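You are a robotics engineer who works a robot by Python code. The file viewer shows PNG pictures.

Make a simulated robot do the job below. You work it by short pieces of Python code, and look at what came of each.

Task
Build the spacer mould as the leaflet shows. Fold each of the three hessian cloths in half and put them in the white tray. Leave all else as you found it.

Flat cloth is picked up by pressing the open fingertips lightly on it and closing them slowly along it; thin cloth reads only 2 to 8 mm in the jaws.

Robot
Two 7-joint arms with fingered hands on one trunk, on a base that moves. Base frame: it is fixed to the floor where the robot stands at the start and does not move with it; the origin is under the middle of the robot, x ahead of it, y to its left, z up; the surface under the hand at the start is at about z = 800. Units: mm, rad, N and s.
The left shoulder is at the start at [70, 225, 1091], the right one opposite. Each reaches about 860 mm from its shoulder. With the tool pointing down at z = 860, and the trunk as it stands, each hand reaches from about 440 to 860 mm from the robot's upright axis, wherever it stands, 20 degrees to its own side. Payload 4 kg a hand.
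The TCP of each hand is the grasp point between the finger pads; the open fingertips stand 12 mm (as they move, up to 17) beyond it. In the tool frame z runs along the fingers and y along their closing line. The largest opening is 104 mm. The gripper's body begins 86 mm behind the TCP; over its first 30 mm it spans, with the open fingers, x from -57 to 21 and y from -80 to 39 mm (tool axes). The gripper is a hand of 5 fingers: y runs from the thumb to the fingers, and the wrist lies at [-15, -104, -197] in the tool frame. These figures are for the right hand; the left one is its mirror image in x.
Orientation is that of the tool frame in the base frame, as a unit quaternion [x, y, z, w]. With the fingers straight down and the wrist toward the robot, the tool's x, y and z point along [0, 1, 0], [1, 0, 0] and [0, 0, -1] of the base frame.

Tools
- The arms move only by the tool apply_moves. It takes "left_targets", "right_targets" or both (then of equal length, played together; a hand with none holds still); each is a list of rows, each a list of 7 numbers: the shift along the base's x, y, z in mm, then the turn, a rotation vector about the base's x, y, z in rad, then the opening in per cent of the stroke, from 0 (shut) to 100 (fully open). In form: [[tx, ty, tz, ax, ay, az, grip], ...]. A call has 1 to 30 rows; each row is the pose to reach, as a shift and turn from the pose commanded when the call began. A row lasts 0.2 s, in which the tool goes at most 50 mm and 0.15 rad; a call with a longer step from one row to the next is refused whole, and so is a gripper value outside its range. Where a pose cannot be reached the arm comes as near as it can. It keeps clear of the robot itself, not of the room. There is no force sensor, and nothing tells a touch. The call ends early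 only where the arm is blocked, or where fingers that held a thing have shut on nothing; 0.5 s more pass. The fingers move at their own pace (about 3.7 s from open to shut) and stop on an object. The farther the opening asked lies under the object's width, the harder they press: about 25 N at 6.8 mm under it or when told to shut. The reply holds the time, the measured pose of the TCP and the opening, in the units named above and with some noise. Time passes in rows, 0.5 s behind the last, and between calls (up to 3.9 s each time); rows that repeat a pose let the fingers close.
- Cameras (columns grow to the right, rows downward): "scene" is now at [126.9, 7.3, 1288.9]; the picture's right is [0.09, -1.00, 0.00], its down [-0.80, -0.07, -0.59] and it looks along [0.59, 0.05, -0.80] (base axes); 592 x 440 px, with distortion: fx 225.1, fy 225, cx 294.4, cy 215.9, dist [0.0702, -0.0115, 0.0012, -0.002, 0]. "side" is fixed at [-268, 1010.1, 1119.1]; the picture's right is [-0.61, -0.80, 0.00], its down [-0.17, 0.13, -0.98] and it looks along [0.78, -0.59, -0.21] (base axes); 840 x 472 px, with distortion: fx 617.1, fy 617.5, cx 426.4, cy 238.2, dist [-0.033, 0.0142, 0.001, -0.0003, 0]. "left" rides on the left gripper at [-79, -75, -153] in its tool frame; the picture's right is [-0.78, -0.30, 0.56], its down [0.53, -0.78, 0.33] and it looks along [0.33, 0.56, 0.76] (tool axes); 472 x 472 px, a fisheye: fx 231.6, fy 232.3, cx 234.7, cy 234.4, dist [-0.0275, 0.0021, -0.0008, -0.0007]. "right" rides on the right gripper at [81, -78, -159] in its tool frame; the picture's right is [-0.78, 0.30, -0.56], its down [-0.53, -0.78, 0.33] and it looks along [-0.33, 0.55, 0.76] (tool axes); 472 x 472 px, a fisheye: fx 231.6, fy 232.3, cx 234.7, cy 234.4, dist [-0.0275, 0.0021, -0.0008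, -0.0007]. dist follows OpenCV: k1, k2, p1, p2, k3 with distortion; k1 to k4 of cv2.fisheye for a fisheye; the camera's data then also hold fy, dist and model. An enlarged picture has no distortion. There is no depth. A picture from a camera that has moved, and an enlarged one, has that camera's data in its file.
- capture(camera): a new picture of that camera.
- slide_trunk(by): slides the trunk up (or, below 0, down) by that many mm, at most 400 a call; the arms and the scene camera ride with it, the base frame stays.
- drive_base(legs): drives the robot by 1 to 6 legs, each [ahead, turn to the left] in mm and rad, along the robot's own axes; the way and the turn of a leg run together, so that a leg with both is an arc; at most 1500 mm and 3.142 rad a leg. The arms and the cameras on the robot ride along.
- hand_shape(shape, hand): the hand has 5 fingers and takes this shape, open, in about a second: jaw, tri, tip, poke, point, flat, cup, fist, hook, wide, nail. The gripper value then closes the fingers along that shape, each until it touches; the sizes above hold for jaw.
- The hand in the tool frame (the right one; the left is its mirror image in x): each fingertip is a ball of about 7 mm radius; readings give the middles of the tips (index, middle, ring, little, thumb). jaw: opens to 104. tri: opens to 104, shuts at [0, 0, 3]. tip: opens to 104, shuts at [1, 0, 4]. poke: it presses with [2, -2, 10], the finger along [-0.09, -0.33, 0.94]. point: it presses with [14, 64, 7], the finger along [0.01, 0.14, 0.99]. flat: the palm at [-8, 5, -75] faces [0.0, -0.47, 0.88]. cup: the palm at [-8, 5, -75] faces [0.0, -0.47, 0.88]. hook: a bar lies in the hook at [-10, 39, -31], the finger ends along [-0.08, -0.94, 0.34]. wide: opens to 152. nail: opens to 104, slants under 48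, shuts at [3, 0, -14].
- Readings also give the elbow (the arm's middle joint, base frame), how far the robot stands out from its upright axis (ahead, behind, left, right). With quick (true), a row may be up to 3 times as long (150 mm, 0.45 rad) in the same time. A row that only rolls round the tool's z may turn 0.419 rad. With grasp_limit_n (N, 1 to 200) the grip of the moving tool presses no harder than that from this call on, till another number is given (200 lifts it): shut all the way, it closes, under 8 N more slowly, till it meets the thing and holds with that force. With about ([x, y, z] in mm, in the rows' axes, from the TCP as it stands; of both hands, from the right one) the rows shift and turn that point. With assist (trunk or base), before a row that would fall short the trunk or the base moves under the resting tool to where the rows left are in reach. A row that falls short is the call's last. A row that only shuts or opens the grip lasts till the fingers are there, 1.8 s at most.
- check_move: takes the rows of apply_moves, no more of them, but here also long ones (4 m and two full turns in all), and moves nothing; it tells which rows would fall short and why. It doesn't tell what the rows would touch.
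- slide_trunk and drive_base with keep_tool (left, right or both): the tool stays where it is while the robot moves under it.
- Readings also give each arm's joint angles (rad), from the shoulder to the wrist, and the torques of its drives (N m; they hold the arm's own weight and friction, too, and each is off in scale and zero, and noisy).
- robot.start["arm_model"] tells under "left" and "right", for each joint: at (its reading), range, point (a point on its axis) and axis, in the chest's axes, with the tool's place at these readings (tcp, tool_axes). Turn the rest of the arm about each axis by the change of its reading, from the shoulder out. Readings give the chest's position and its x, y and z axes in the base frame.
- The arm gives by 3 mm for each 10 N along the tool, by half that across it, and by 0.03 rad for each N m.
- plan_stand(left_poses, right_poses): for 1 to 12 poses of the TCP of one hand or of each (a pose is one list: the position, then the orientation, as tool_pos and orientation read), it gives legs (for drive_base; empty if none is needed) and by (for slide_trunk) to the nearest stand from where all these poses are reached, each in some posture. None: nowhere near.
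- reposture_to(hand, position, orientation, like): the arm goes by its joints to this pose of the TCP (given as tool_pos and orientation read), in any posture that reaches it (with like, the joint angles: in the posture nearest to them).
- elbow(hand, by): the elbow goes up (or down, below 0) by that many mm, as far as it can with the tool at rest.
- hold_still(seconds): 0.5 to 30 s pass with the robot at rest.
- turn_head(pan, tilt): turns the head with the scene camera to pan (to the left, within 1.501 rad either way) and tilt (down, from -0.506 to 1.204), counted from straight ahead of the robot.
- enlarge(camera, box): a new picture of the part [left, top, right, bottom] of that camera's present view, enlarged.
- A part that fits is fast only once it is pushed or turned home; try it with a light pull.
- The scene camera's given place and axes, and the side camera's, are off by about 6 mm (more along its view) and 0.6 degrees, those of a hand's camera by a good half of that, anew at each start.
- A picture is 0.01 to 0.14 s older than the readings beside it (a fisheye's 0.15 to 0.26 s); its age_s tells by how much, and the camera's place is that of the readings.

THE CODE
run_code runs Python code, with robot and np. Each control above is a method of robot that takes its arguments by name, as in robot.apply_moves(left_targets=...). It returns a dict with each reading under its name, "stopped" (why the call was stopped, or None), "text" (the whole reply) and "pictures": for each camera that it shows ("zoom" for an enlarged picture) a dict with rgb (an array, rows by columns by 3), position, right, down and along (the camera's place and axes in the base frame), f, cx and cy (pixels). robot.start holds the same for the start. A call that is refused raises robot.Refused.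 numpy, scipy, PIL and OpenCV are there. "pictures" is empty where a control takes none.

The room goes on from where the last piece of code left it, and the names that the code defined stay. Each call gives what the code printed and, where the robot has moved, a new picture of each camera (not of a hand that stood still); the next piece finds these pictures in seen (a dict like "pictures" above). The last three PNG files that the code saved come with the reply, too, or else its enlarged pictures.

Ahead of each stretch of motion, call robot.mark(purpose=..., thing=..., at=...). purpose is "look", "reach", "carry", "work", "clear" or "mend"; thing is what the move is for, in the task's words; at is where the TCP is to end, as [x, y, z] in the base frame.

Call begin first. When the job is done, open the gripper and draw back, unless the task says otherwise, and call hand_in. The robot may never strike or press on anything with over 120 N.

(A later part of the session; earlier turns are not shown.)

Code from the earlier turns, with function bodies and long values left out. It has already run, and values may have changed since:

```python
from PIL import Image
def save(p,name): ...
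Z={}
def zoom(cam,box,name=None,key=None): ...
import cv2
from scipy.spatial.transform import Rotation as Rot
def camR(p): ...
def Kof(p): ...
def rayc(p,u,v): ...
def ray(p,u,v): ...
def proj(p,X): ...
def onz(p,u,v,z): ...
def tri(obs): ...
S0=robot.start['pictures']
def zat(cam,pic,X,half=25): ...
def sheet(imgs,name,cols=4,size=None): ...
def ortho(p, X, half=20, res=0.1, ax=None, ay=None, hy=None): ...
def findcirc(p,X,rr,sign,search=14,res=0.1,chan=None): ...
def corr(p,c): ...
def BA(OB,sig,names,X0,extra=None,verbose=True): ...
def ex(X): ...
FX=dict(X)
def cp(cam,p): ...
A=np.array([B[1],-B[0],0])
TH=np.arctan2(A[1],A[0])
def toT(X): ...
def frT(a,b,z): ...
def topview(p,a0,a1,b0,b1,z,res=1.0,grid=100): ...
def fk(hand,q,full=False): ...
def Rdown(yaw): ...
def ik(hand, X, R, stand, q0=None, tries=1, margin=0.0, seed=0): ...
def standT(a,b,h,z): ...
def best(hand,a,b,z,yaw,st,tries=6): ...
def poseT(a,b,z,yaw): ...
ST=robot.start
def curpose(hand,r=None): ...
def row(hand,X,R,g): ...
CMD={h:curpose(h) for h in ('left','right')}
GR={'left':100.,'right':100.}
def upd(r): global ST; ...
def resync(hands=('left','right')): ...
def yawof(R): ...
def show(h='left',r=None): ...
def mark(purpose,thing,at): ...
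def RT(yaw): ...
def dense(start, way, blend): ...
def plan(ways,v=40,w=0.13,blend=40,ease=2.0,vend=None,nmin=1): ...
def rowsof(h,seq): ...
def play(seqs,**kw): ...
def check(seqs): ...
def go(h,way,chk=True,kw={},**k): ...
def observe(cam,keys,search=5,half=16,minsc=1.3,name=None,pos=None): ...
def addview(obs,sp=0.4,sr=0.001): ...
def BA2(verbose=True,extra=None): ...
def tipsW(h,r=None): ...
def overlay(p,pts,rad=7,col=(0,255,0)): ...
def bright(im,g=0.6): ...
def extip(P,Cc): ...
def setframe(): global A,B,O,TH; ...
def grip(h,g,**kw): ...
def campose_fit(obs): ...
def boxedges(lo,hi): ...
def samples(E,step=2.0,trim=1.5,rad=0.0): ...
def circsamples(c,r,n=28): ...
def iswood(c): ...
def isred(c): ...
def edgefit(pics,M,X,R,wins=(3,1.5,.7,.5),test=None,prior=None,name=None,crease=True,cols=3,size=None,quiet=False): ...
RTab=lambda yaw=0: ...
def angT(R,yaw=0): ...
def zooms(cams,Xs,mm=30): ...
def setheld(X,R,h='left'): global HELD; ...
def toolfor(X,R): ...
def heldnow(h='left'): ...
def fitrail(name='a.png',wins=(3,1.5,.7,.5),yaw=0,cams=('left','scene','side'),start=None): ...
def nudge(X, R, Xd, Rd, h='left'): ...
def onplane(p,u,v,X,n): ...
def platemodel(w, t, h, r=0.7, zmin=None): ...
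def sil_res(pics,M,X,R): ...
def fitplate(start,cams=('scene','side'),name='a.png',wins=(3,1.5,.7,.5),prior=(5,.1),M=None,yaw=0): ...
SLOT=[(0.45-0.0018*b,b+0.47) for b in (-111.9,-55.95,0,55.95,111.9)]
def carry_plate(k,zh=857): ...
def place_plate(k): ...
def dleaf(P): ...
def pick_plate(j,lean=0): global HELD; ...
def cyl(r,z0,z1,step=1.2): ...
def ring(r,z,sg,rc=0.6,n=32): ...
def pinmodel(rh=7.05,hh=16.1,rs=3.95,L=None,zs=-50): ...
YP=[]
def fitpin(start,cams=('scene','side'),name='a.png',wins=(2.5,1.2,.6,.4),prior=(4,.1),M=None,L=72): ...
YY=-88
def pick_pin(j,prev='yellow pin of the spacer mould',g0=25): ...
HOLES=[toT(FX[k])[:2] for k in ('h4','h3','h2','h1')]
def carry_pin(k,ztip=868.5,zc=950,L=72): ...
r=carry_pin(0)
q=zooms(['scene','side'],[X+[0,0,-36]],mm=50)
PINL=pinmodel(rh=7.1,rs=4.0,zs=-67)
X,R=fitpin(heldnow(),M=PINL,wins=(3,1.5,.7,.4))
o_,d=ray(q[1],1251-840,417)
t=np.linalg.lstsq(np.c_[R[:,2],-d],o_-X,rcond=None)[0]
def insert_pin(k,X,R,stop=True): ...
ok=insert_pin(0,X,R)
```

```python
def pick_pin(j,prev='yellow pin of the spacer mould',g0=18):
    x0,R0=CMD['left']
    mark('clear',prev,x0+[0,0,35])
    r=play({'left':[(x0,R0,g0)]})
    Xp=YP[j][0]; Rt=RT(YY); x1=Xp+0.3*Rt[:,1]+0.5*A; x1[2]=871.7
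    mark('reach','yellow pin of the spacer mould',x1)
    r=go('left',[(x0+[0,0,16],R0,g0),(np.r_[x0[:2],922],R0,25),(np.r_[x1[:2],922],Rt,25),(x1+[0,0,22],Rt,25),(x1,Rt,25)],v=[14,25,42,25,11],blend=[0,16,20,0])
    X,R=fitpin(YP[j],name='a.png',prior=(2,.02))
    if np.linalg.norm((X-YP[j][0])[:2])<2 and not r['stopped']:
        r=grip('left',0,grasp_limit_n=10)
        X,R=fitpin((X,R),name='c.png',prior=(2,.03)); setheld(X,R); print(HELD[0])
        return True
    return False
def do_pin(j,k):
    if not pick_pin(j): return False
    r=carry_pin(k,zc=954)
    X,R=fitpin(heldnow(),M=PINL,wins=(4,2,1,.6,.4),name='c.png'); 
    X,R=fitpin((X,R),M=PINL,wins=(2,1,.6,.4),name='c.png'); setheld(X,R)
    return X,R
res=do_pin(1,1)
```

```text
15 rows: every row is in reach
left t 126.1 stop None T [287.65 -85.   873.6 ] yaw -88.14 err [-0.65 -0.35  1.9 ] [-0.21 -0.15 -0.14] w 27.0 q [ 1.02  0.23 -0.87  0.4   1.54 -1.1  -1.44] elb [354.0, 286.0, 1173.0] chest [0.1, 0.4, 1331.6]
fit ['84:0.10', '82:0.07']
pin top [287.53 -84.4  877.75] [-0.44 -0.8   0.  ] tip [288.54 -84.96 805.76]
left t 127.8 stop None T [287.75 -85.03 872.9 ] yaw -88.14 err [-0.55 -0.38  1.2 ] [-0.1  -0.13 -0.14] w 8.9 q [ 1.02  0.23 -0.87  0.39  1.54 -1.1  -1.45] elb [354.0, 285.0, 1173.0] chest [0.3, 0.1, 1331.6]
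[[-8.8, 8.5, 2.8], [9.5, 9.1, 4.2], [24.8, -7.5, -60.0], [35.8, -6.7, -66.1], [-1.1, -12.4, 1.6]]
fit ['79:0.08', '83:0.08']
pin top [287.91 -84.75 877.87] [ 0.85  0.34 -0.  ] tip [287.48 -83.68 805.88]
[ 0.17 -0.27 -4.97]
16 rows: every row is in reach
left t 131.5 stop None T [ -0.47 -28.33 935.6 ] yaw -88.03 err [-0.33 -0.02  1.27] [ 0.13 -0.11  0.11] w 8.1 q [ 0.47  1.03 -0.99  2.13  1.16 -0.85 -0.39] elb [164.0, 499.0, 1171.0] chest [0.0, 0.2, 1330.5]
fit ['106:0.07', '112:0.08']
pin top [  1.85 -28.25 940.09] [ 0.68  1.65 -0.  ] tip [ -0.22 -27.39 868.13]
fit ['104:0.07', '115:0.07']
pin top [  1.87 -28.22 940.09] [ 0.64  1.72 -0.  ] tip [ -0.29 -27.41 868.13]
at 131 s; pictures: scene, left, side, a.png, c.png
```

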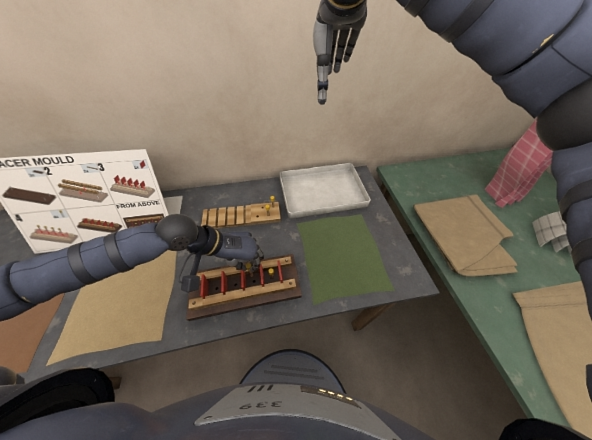

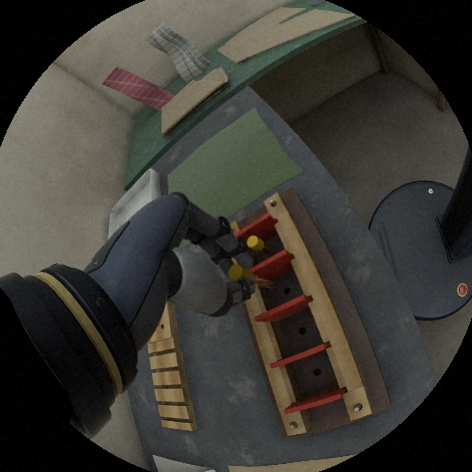

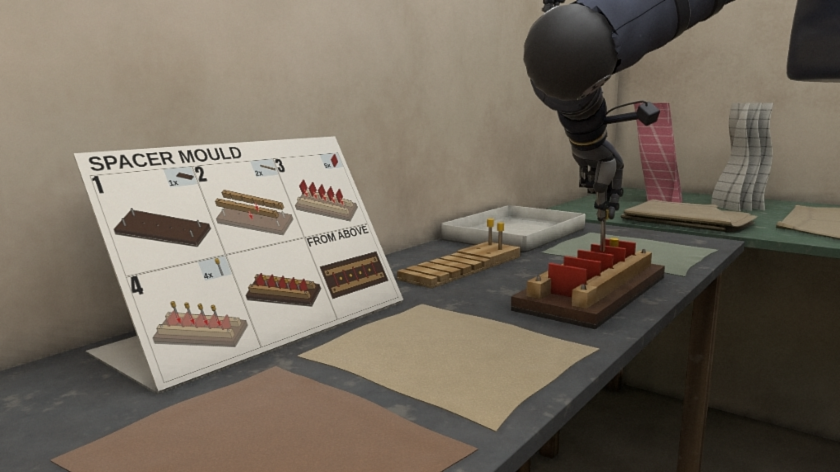

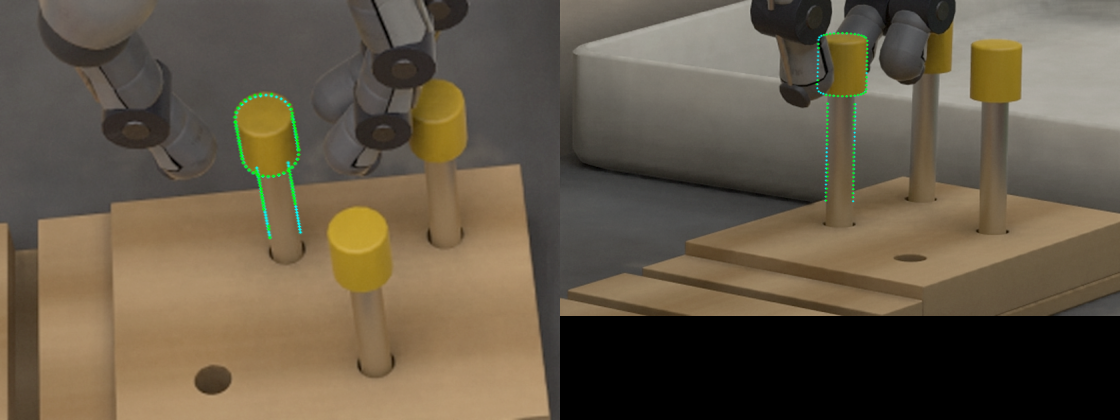

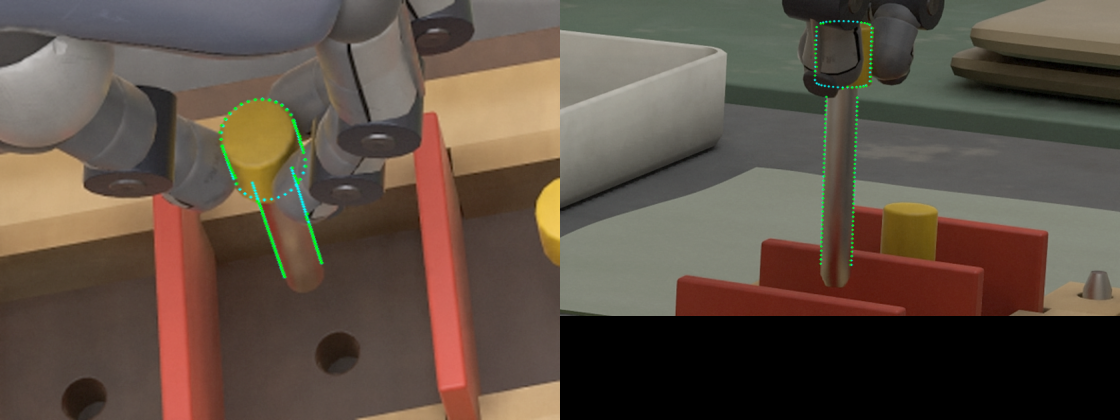

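```python
def insert_pin(k,X,R):
    way=[(*nudge(X,R,frT(*HOLES[k],z+72.2),RTab(0)),0) for z in (831,820,807.0)]
    r=go('left',way,v=[14,4,5.5],w=0.03,ease=1.2,blend=0,chk=False)
    Xh,Rh=heldnow(); pics=zooms(['scene','side'],[Xh+[0,0,-30]],mm=46)
    M=np.r_[cyl(7.1,-16,0),ring(7.1,0,1,0.8)]
    X,R=edgefit(pics,M,Xh,Rh,wins=(2,1,.6,.4),prior=(2,.005),name='b.png',size=560); print('top',toT(X),'expected',toT(Xh))
    return X[2]<882 and np.linalg.norm(toT(X)[:2]-HOLES[k])<3
ok=insert_pin(1,*res); print(ok)
if ok: res=do_pin(2,2)
```

```text
left t 133.6 stop None T [ -1.83 -28.35 874.9 ] yaw -87.93 err [ 0.03 -0.25  1.52] [-0.13 -0.19  0.26] w 8.1 q [ 0.38  0.97 -1.04  2.    1.07 -0.71 -0.47] elb [154.0, 488.0, 1149.0] chest [0.1, 0.2, 1330.5]
fit ['42:0.07', '32:0.12']
top [  0.15 -27.8  880.26] expected [  0.38 -28.17 879.46]
True
14 rows: every row is in reach
left t 138.2 stop None T [ 247.06 -103.65  872.9 ] yaw -88.03 err [-0.5  -0.38  1.2 ] [-0.21 -0.15 -0.03] w 26.7 q [ 0.89  0.37 -0.94  0.82  1.49 -1.04 -1.16] elb [322.0, 329.0, 1143.0] chest [0.1, 0.3, 1330.5]
fit ['80:0.10', '86:0.07']
pin top [ 246.62 -103.05  877.72] [-0.17 -0.57 -0.  ] tip [ 247.33 -103.26  805.73]
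left t 140.1 stop None T [ 247.23 -103.39  872.7 ] yaw -88.03 err [-0.32 -0.12  1.  ] [-0.21 -0.15 -0.03] w 7.8 q [ 0.89  0.37 -0.94  0.82  1.49 -1.04 -1.16] elb [321.0, 329.0, 1143.0] chest [0.3, 0.2, 1330.5]
[[-9.7, 11.2, 4.3], [9.8, 7.9, 3.8], [25.4, -6.9, -60.1], [36.0, -7.7, -66.7], [-0.3, -12.4, 2.8]]
fit ['76:0.14', '79:0.11']
pin top [ 245.64 -104.08  878.53] [ 2.34  0.14 -0.  ] tip [ 245.46 -101.14  806.59]
[-1.61  0.66 -5.83]
15 rows: every row is in reach
left t 143.5 stop None T [  0.93  28.17 934.9 ] yaw -88.14 err [-0.71 -0.23  1.45] [ 0.    0.08 -0.12] w 6.8 q [ 0.39  1.22 -0.95  2.12  1.39 -0.71 -0.63] elb [130.0, 529.0, 1215.0] chest [-0.2, 0.3, 1330.8]
fit ['103:0.13', '113:0.10']
pin top [  0.41  28.88 940.45] [-3.44 -2.2   0.  ] tip [  3.16  24.57 868.64]
fit ['97:0.10', '116:0.11']
pin top [  0.25  29.29 940.57] [-3.67 -2.36  0.  ] tip [  3.21  24.68 868.78]
at 144 s; pictures: scene, left, side, b.png, a.png, c.png
```

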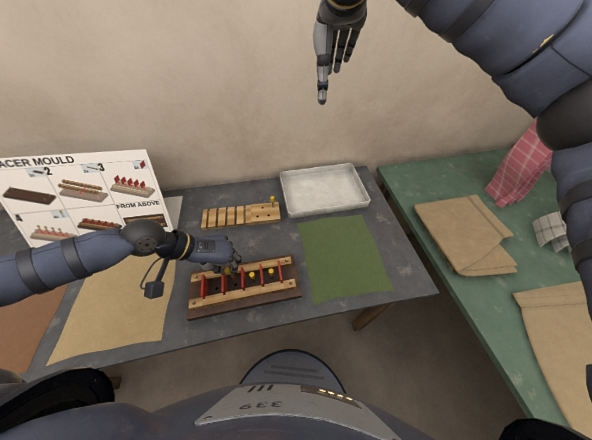

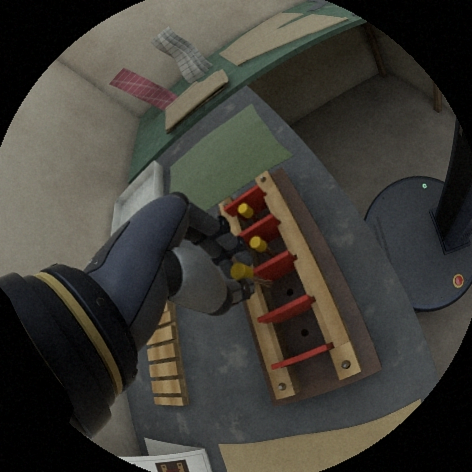

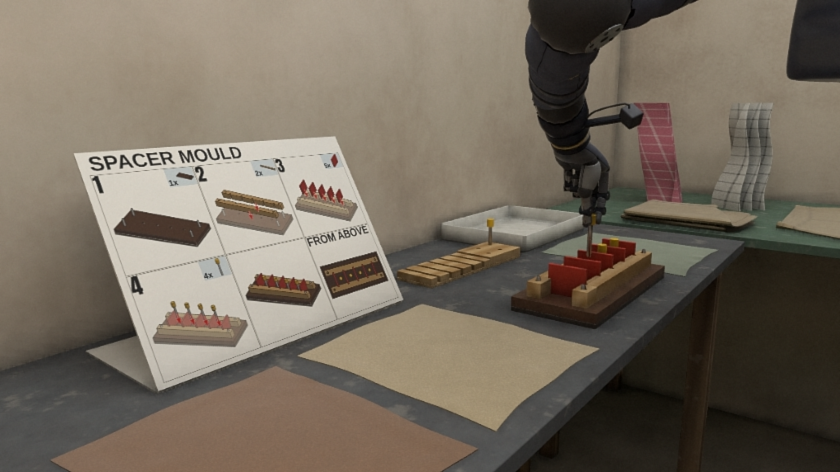

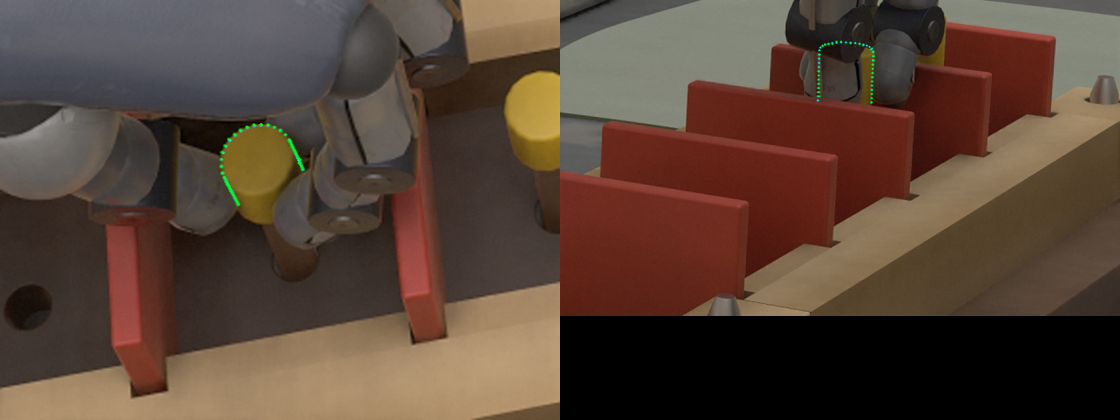

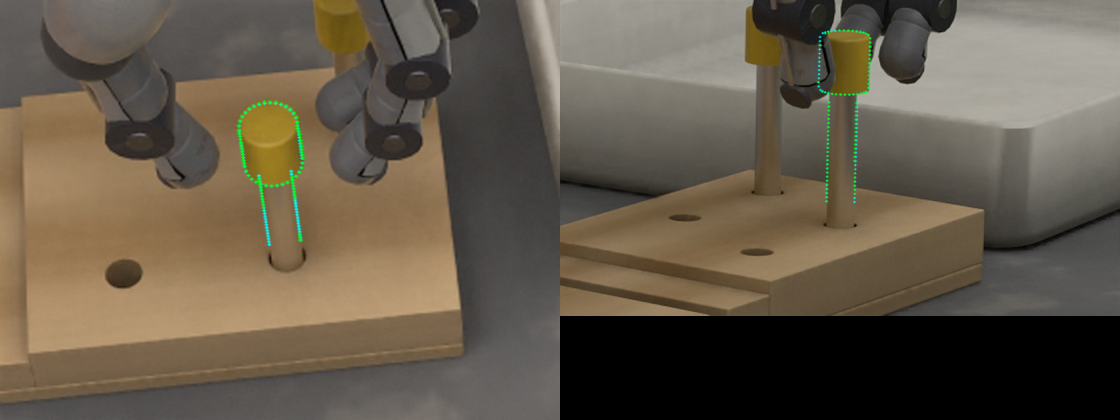

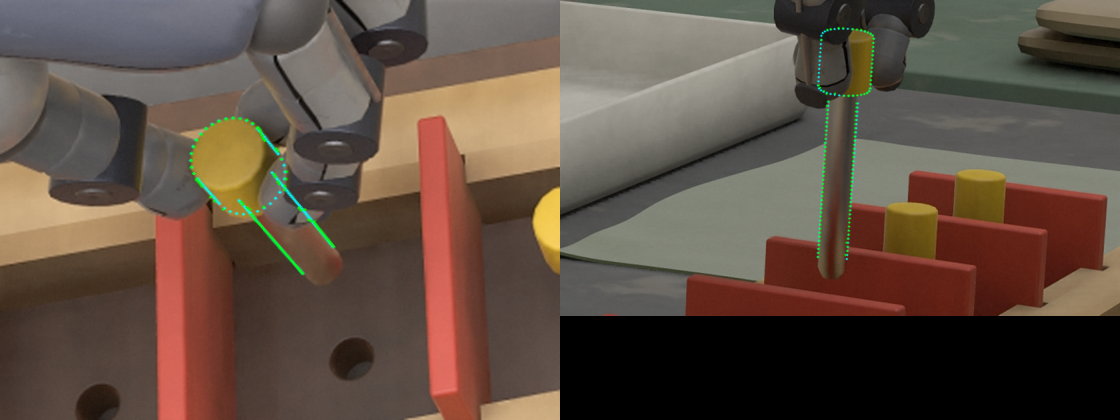

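```python
def pre_pin(k,X,R):
    x1,R1=nudge(X,R,frT(*HOLES[k],827+72.2),RTab(0))
    r=go('left',[(x1,R1,0)],v=14,w=0.03,ease=2,chk=False)
    X,R=fitpin(heldnow(),M=pinmodel(rh=7.1,rs=4.0,zs=-64),prior=(1.5,.01),name='c.png'); setheld(X,R)
    e=toT(X+R@[0,0,-72.2])[:2]-HOLES[k]; print('tip error',e)
    return X,R,np.linalg.norm(e)
def insert_pin(k,X,R):
    way=[(*nudge(X,R,frT(*HOLES[k],z+72.2),RTab(0)),0) for z in (831,820,807.0) if z+72.2<X[2]-3]
    r=go('left',way,v=[14,4,5.5][-len(way):],w=0.03,ease=1.2,blend=0,chk=False)
    Xh,Rh=heldnow(); pics=zooms(['scene','side'],[Xh+[0,0,-30]],mm=46)
    M=np.r_[cyl(7.1,-16,0),ring(7.1,0,1,0.8)]
    X,R=edgefit(pics,M,Xh,Rh,wins=(2,1,.6,.4),prior=(2,.005),name='b.png',size=560); print('top',toT(X),'expected',toT(Xh))
    return X[2]<882 and np.linalg.norm(toT(X)[:2]-HOLES[k])<3
X,R,e=pre_pin(2,*res)
if e<1.6: ok=insert_pin(2,X,R); print(ok)
```

```text
left t 144.8 stop None T [  0.75  27.18 893.2 ] yaw -88.16 err [-0.38 -0.34  1.22] [-0.01 -0.07 -0.16] w 7.3 q [ 0.39  1.12 -0.99  2.02  1.32 -0.76 -0.62] elb [140.0, 514.0, 1187.0] chest [0.2, 0.3, 1330.8]
fit ['94:0.06', '69:0.19']
pin top [  0.82  27.64 898.58] [0.42 1.9  0.  ] tip [ -1.56  28.16 826.62]
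tip error [-1.6   0.22]
at 145 s; pictures: scene, left, side, c.png
```

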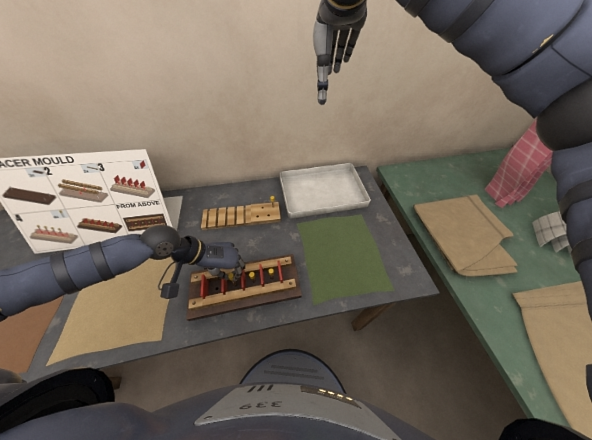

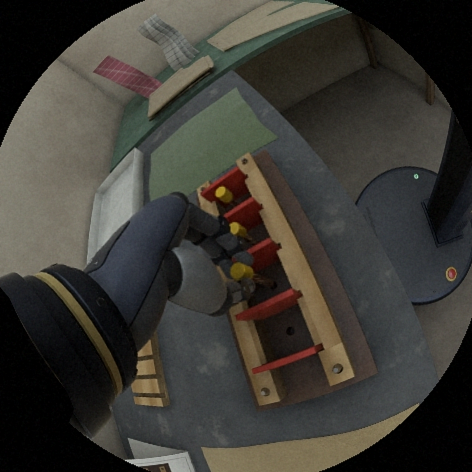

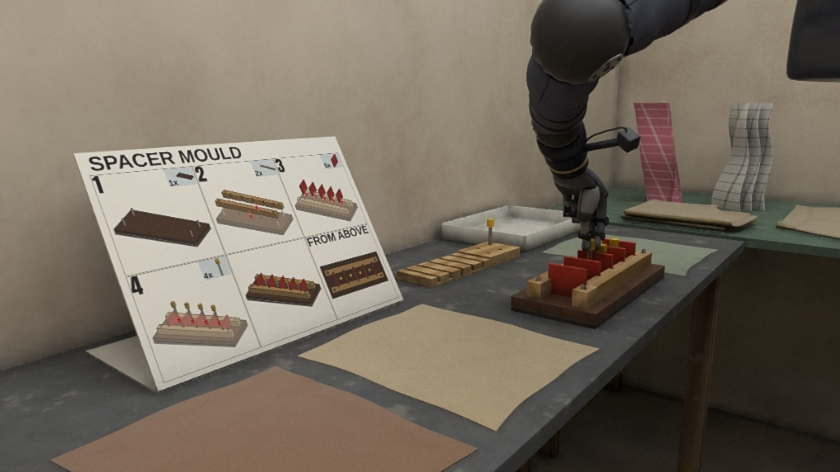

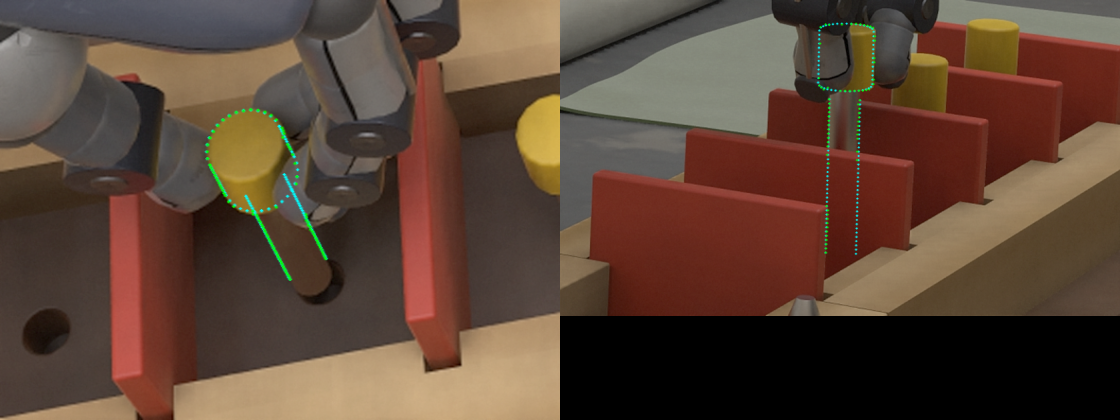

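```python
def fitpin2(start,name='c.png',useleft=True):
    X,R=start; pics=zooms(['scene','side'],[X+R@[0,0,-36]],mm=46)
    q=pics[1]; im=np.array(q['rgb']).copy(); v=int(proj(q,np.r_[X[:2],868])[1]); im[v:]=0; q['rgb']=im[:v]
    M=np.r_[pinmodel(rh=7.1,rs=4.0,zs=-68)]
    X,R=edgefit(pics,M,X,R,wins=(2,1,.6,.4),name=name,prior=(1.5,.02),size=560)
    z=R[:,2]; R=Rot.from_rotvec(np.cross([0,0,1.],z)).as_matrix()@RTab(0)
    print('pin top',toT(X),angT(R),'tip',toT(X+R@[0,0,-72.2])); return X,R
X,R=fitpin2((X,RTab(0)))
q=zooms(['left'],[X+[0,0,-70]],mm=18)[0]; im=np.ascontiguousarray(bright(q['rgb'],.5))
for c,col in [(proj(q,np.array([frT(HOLES[2][0]+4.85*np.cos(t),HOLES[2][1]+4.85*np.sin(t),823.35) for t in np.linspace(0,6.3,40)])),(0,255,0)),(proj(q,np.array([X+R@[2.6*np.cos(t),2.6*np.sin(t),-72.2] for t in np.linspace(0,6.3,40)])),(255,255,0))]:
    cv2.polylines(im,[(c*16).astype(np.int32)],True,col,1,cv2.LINE_AA,4)
Image.fromarray(im).save('a.png')
```

```text
fit ['99:0.06', '62:0.09']
pin top [  0.12  27.46 898.79] [ 1.01  0.19 -0.  ] tip [ -0.11  28.73 826.61]
at 145 s; pictures: c.png, a.png
```

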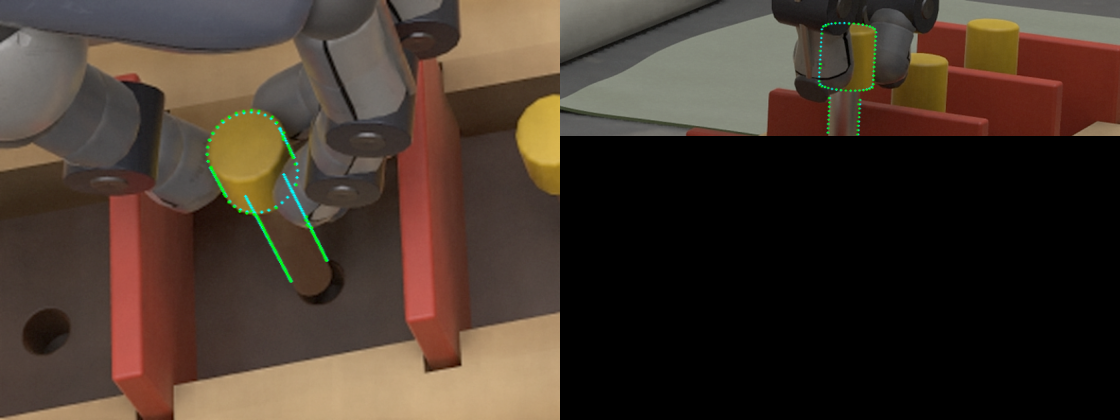

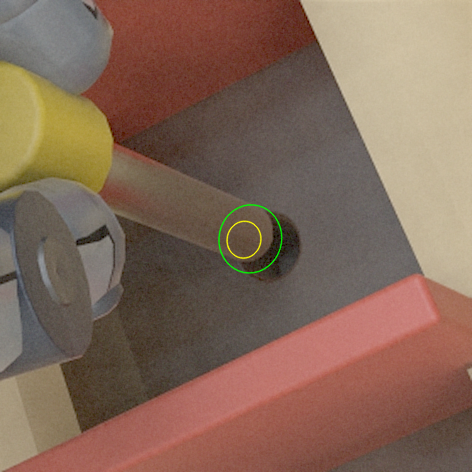

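```python
setheld(X,R)
ok=insert_pin(2,X,R); print(ok)
if ok: res=do_pin(3,3)
```

```text
left t 146.3 stop None T [  1.23  27.77 874.  ] yaw -87.79 err [ 0.17 -0.11  1.61] [ 0.08 -0.21  0.21] w 7.3 q [ 0.35  1.1  -1.    1.97  1.32 -0.71 -0.66] elb [138.0, 511.0, 1179.0] chest [0.0, 0.2, 1330.9]
fit ['38:0.11', '29:0.05']
top [  0.87  28.   879.72] expected [  0.57  28.14 879.58]
True
15 rows: every row is in reach
left t 151.5 stop None T [ 284.3  -127.62  873.3 ] yaw -88.03 err [-1.54 -0.49  1.6 ] [-0.23 -0.04 -0.03] w 25.4 q [ 1.1   0.08 -0.87  0.17  1.56 -1.06 -1.51] elb [370.0, 236.0, 1193.0] chest [0.1, 0.2, 1331.7]
fit ['92:0.10', '87:0.04']
pin top [ 285.34 -126.52  877.71] [-0.12 -0.56 -0.  ] tip [ 286.04 -126.67  805.72]
left t 153.2 stop None T [ 284.74 -127.54  873.1 ] yaw -88.03 err [-1.1  -0.41  1.4 ] [-0.21 -0.15 -0.03] w 4.6 q [ 1.1   0.08 -0.87  0.16  1.56 -1.06 -1.51] elb [370.0, 235.0, 1193.0] chest [0.3, 0.1, 1331.7]
[[-9.2, 6.9, 3.8], [8.8, 8.4, 5.1], [24.7, -7.1, -61.5], [35.0, -6.9, -66.7], [-0.6, -13.7, 2.8]]
fit ['72:0.09', '80:0.08']
pin top [ 286.01 -127.    877.75] [0.95 0.77 0.  ] tip [ 285.04 -125.81  805.77]
[ 1.29 -0.48 -4.65]
17 rows: every row is in reach
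left t 157.0 stop None T [ -2.11  83.33 936.4 ] yaw -88.04 err [-0.9   0.07  1.76] [ 0.05 -0.03  0.  ] w 4.3 q [ 0.28  1.38 -0.9   2.13  1.56 -0.62 -0.82] elb [104.0, 546.0, 1260.0] chest [-0.2, 0.2, 1330.8]
fit ['104:0.07', '117:0.05']
pin top [  0.05  84.65 940.67] [-0.21  1.11  0.  ] tip [ -1.35  84.38 868.69]
fit ['98:0.07', '114:0.05']
pin top [  0.04  84.66 940.68] [-0.23  1.11  0.  ] tip [ -1.35  84.38 868.69]
at 157 s; pictures: scene, left, side, b.png, a.png, c.png
```

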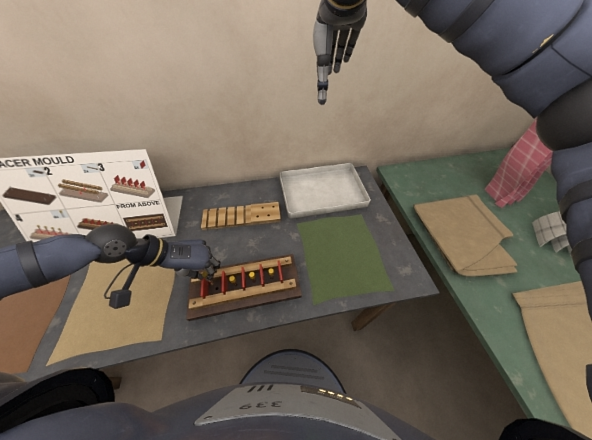

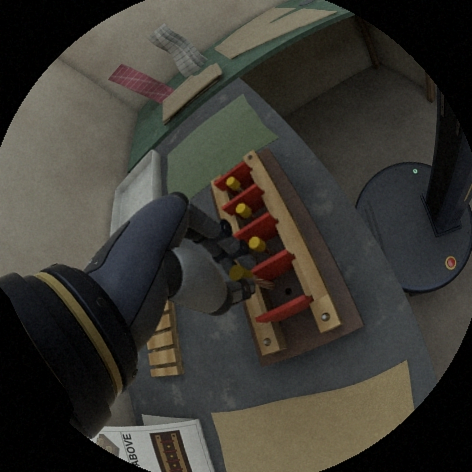

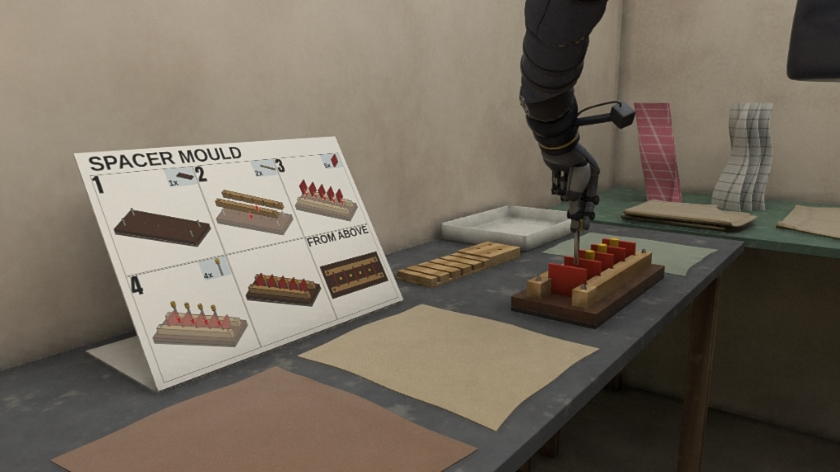

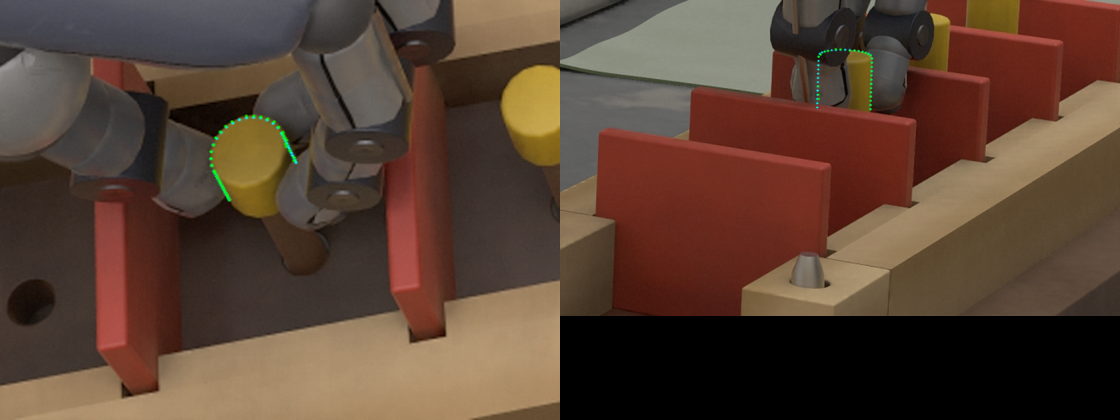

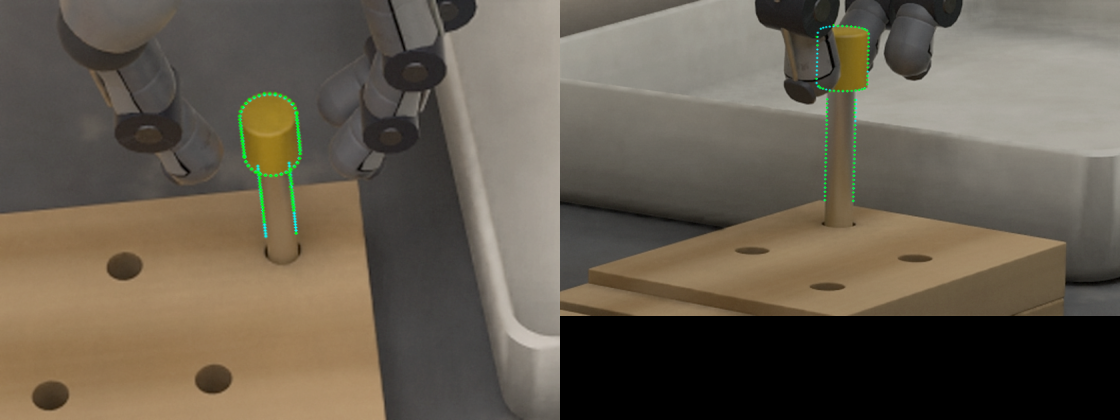

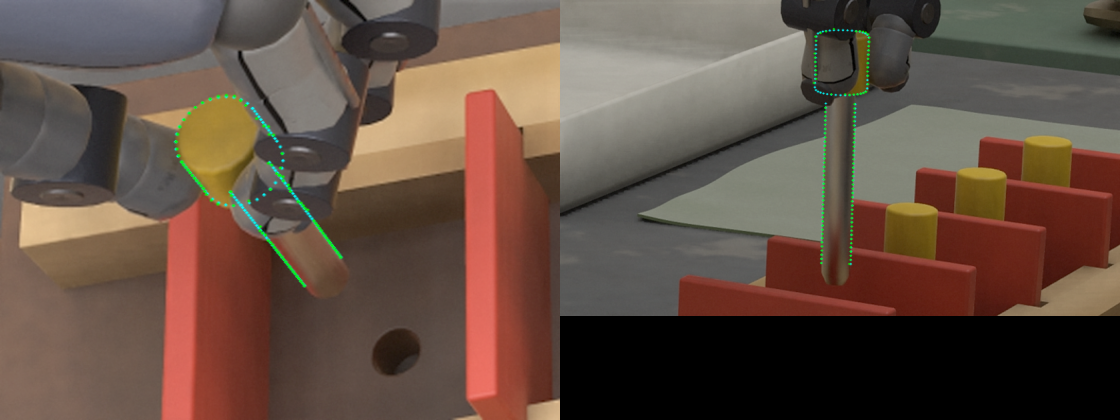

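```python
ok=insert_pin(3,*res); print(ok)
p=zoom('scene',[265,150,415,315],key='tmp'); q=cp('scene',p)
Image.fromarray(topview(q,-140,520,-600,-160,801,0.7,50)).save('a.png')
p=zoom('side',[430,195,730,285],'c.png','side_tray')
```

```text
left t 159.3 stop None T [ -1.84  82.11 875.3 ] yaw -88.05 err [-0.71 -0.41  2.16] [-0.16 -0.26  0.01] w 3.2 q [ 0.27  1.27 -1.    1.99  1.49 -0.54 -0.9 ] elb [110.0, 536.0, 1225.0] chest [-0.2, 0.0, 1330.7]
fit ['35:0.09', '32:0.12']
top [ -0.02  83.39 879.67] expected [  0.22  83.44 879.62]
True
at 159 s; pictures: scene, left, side, b.png, a.png, c.png
```

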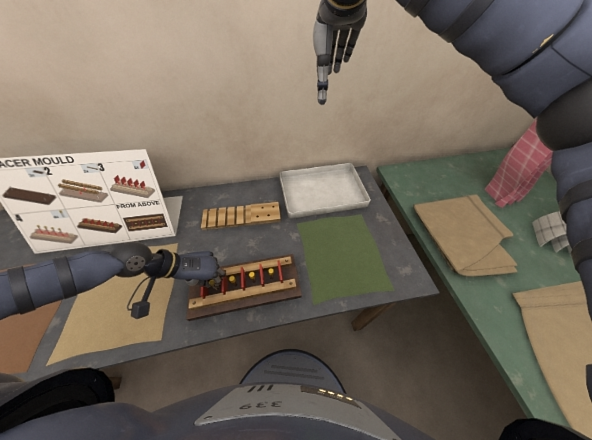

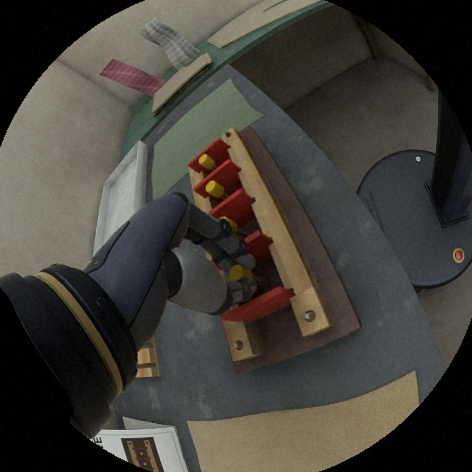

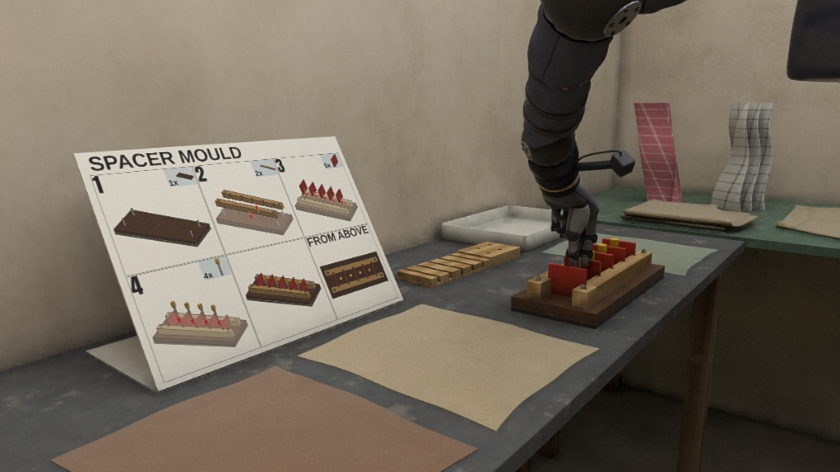

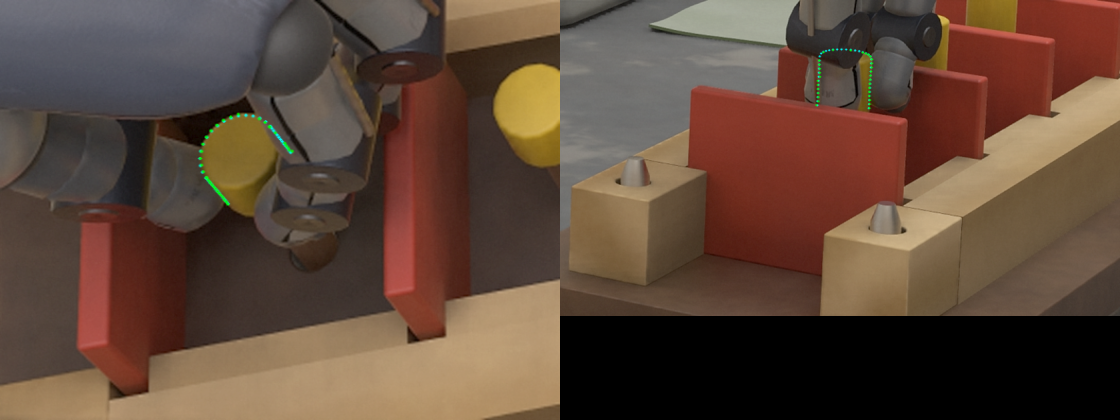

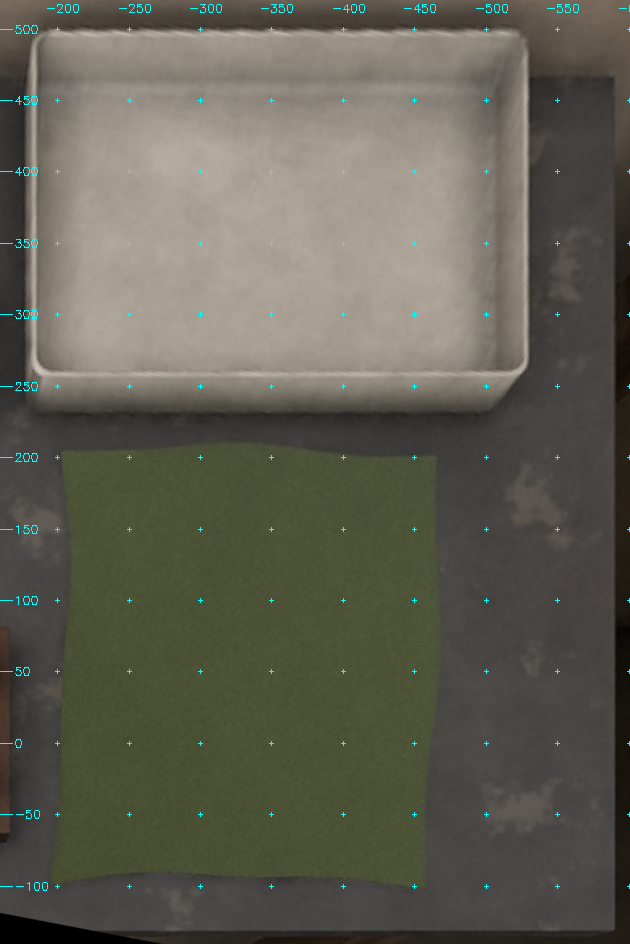

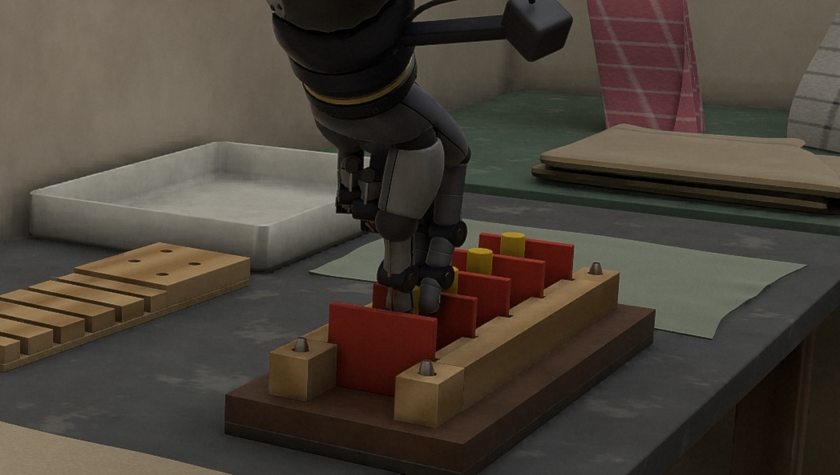

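```python
sd=cp('side',seen['side']); l0=cp('left',S0['left'])
print('tan side',[toT(onz(sd,u,v,802))[:2] for u,v in [(298,356),(422,304),(599,349),(497,429)]])
print('brown side',[toT(onz(sd,u,v,802))[:2] for u,v in [(275,366),(476,450),(52,459)]])
st=cp('side',Z['side_tray']); q=cp('scene',Z['tmp'])
for nm,uv,ab in [('near left',(262,226),(262,-184)),('far left',(31,193),(495,-183)),('far right',(218,143),(495,-526))]:
    X,e=tri([(st,*uv),(q,*proj(q,frT(*ab,801)))]); print(nm,toT(X),e)
def chain(hand,seq,st,q0):
    q=q0; out=[]
    for X,R in seq:
        o=ik(hand,X,R,st,q0=q,tries=1) or ik(hand,X,R,st,tries=4)
        if not o: out.append(None); continue
        q=o[0][1]; out.append((round(o[0][0],2),int(o[0][2][2])))
    return out
qL=[0.2,0.3,-0.4,1.8,-0.1,-1.3,0.7]
for hd in (20,30,40):
  for zt in (1331,1250):
    stn=(0,0,TH+np.radians(hd),zt)
    print(hd,zt,'L',chain('left',[(frT(52,463,z),RT(0)) for z in (812,900,1060)],stn,qL),'R',chain('right',[(frT(52,247,z),RT(0)) for z in (812,900,1060)],stn,qL))
```

```text
tan side [array([200.26, 486.6 ]), array([198.49, 225.8 ]), array([-103.07,  235.1 ]), array([-99.17, 490.8 ])]
brown side [array([199.64, 524.64]), array([-102.91,  535.48]), array([202.14, 784.14])]
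near left [ 232.87 -179.57  838.99] [0.82 0.82]
far left [ 452.01 -178.54  840.08] [0.97 0.97]
far right [ 455.98 -504.21  837.4 ] [0.16 0.16]
20 1331 L [(1.02, 1098), (1.13, 1127), (0.89, 1205)] R [(0.03, 1113), (0.15, 1134), (0.21, 1293)]
20 1250 L [(1.1, 1031), (0.97, 1074), (0.78, 1170)] R [(0.13, 1040), (0.2, 1114), (0.2, 1300)]
30 1331 L [(0.79, 1102), (0.93, 1124), (0.87, 1200)] R [(0.25, 1076), (0.34, 1099), (0.31, 1304)]
30 1250 L [(0.89, 1032), (0.95, 1070), (0.78, 1171)] R [(0.29, 998), (0.19, 1061), (0.39, 1320)]
40 1331 L [(0.36, 1138), (0.69, 1143), (0.84, 1212)] R [(0.38, 1043), (0.31, 1047), (0.04, 1071)]
40 1250 L [(0.66, 1052), (0.77, 1086), (0.81, 1180)] R [(0.34, 961), (0.16, 969), (0.37, 1335)]
at 159 s; pictures: none, as the robot has not moved
```

```python
x0,R0=CMD['left']
tg=frT(150,20,990)
mark('clear','yellow pin of the spacer mould',tg)
r=play({'left':[(x0,R0,18)]})
r=go('left',[(x0+[0,0,16],R0,18),(np.r_[x0[:2],940],R0,30),(tg,RT(-51),70)],v=[14,28,35],blend=[0,25])
r=upd(robot.hand_shape(shape='jaw',hand='left')); GR['left']=100; show()
p=zoom('scene',[180,245,310,325],'a.png'); p=zoom('side',[500,225,680,335],'b.png')
for k in range(5):
    pics=zooms(['scene','side'],[frT(*SLOT[k],850)],mm=42)
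    X,R=edgefit(pics,platemodel(61.2,6,48,zmin=30),frT(*SLOT[k],823.5),RTab(0),wins=(2,1,.6),test=isred,prior=(2,.02),quiet=True); print('plate',k,'top',toT(X+R@[0,0,48]),angT(R))
for k in range(4):
    pics=zooms(['scene','side'],[frT(*HOLES[k],870)],mm=25)
    X,R=edgefit(pics,np.r_[cyl(7.1,-6,0),ring(7.1,0,1,0.8)],frT(*HOLES[k],879.6),RTab(0),wins=(5,3,1.5,.6),test=lambda c:c[:,1]>2*c[:,2],prior=(5,.01),quiet=True); print('pin',k,toT(X))
```

```text
10 rows: every row is in reach
left t 163.3 stop None T [150.34  19.62 991.6 ] yaw -51.20 err [ 0.34 -0.38  1.6 ] [-0.2  -0.11 -0.2 ] w 71.3 q [ 0.59  1.03 -0.81  1.95  1.03 -0.96  0.14] elb [183.0, 501.0, 1188.0] chest [0.3, 0.2, 1330.7]
left t 164.2 stop None T [149.89  19.86 991.3 ] yaw -51.30 err [-0.11 -0.14  1.3 ] [-0.15 -0.21 -0.3 ] w 97.5 q [ 0.59  1.03 -0.81  1.95  1.03 -0.95  0.13] elb [182.0, 501.0, 1188.0] chest [0.3, 0.2, 1330.7]
plate 0 top [   1.28 -112.04  871.41] [-0.47 -0.08  0.03]
plate 1 top [  0.09 -56.07 871.53] [-0.5   0.03  0.01]
plate 2 top [  1.09  -0.13 871.56] [-0.62  0.04 -0.12]
plate 3 top [  0.28  55.81 871.68] [-0.42 -0.4  -0.25]
plate 4 top [  0.84 110.26 871.57] [-0.13 -0.04 -0.02]
pin 0 [  1.08 -84.6  879.62]
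pin 1 [  1.01 -28.15 879.73]
pin 2 [ -0.08  28.51 879.76]
pin 3 [  0.76  83.75 879.77]
at 164 s; pictures: scene, left, side, a.png, b.png
```

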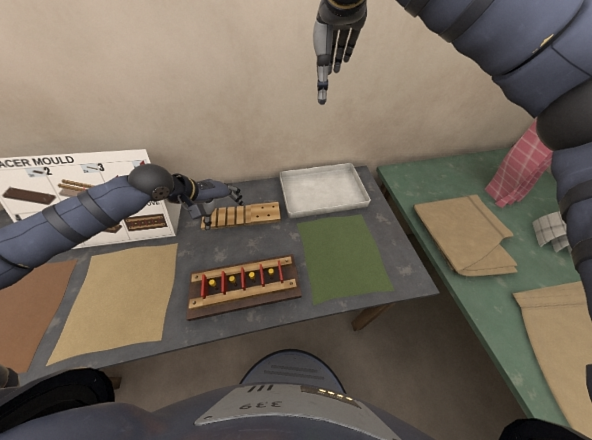

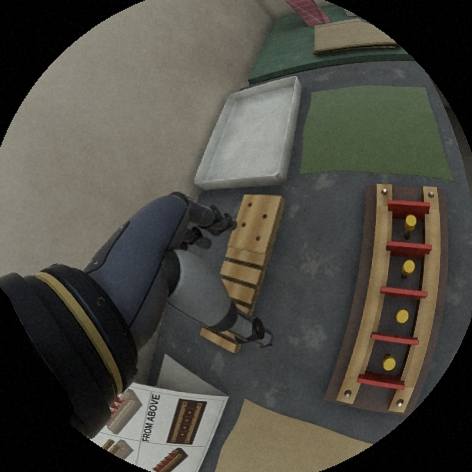

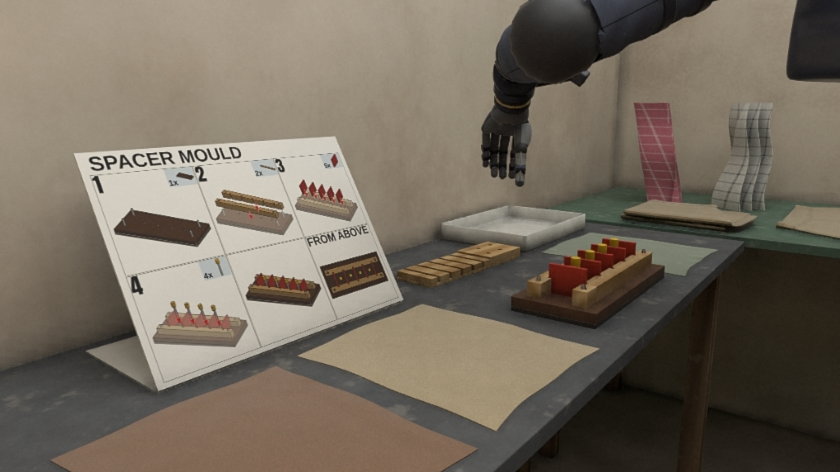

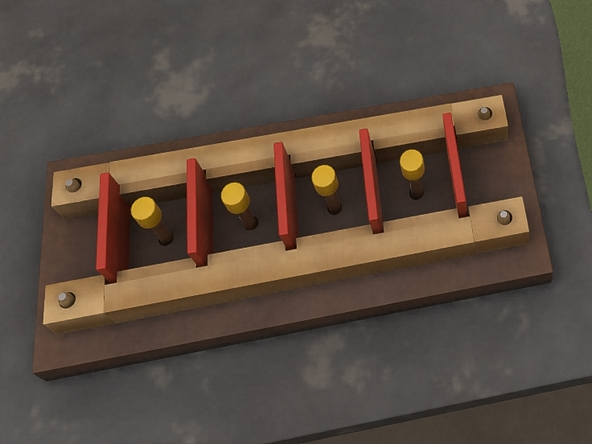

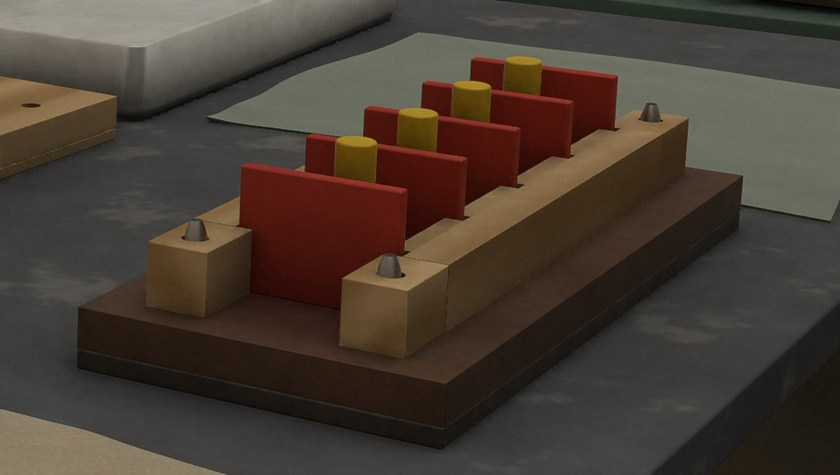

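```python
def basepose():
    x,y,h=ST['robot x, y, heading']; c=ST['chest position']; ax=np.array(ST['chest axes']); return np.array([c[0],c[1],np.arctan2(ax[0][1],ax[0][0]),c[2]])
def virt(stn):
    # maps a pose meant for stand stn to the same pose relative to the robot as it stands now
    b=basepose(); Rz=Rot.from_rotvec([0,0,b[2]-stn[2]]).as_matrix()
    return lambda X,R,g:(Rz@(np.array(X)-[stn[0],stn[1],stn[3]])+[b[0],b[1],b[3]],Rz@R,g)
resync(['right'])
stn=(0.3,0.2,np.radians(51),1331); f=virt(stn)
for sep in (104,110):
    ways={h:[f(frT(50,360+s*sep,z),RT(0),55) for z in (900,812,1060)] for h,s in (('left',1),('right',-1))}
    s=plan(ways,v=42,blend=0); check(s)
print(basepose())
```

```text
20 rows: every row is in reach
20 rows: every row is in reach
[   0.3    0.2    0.  1330.7]
at 164 s; pictures: scene, side
```

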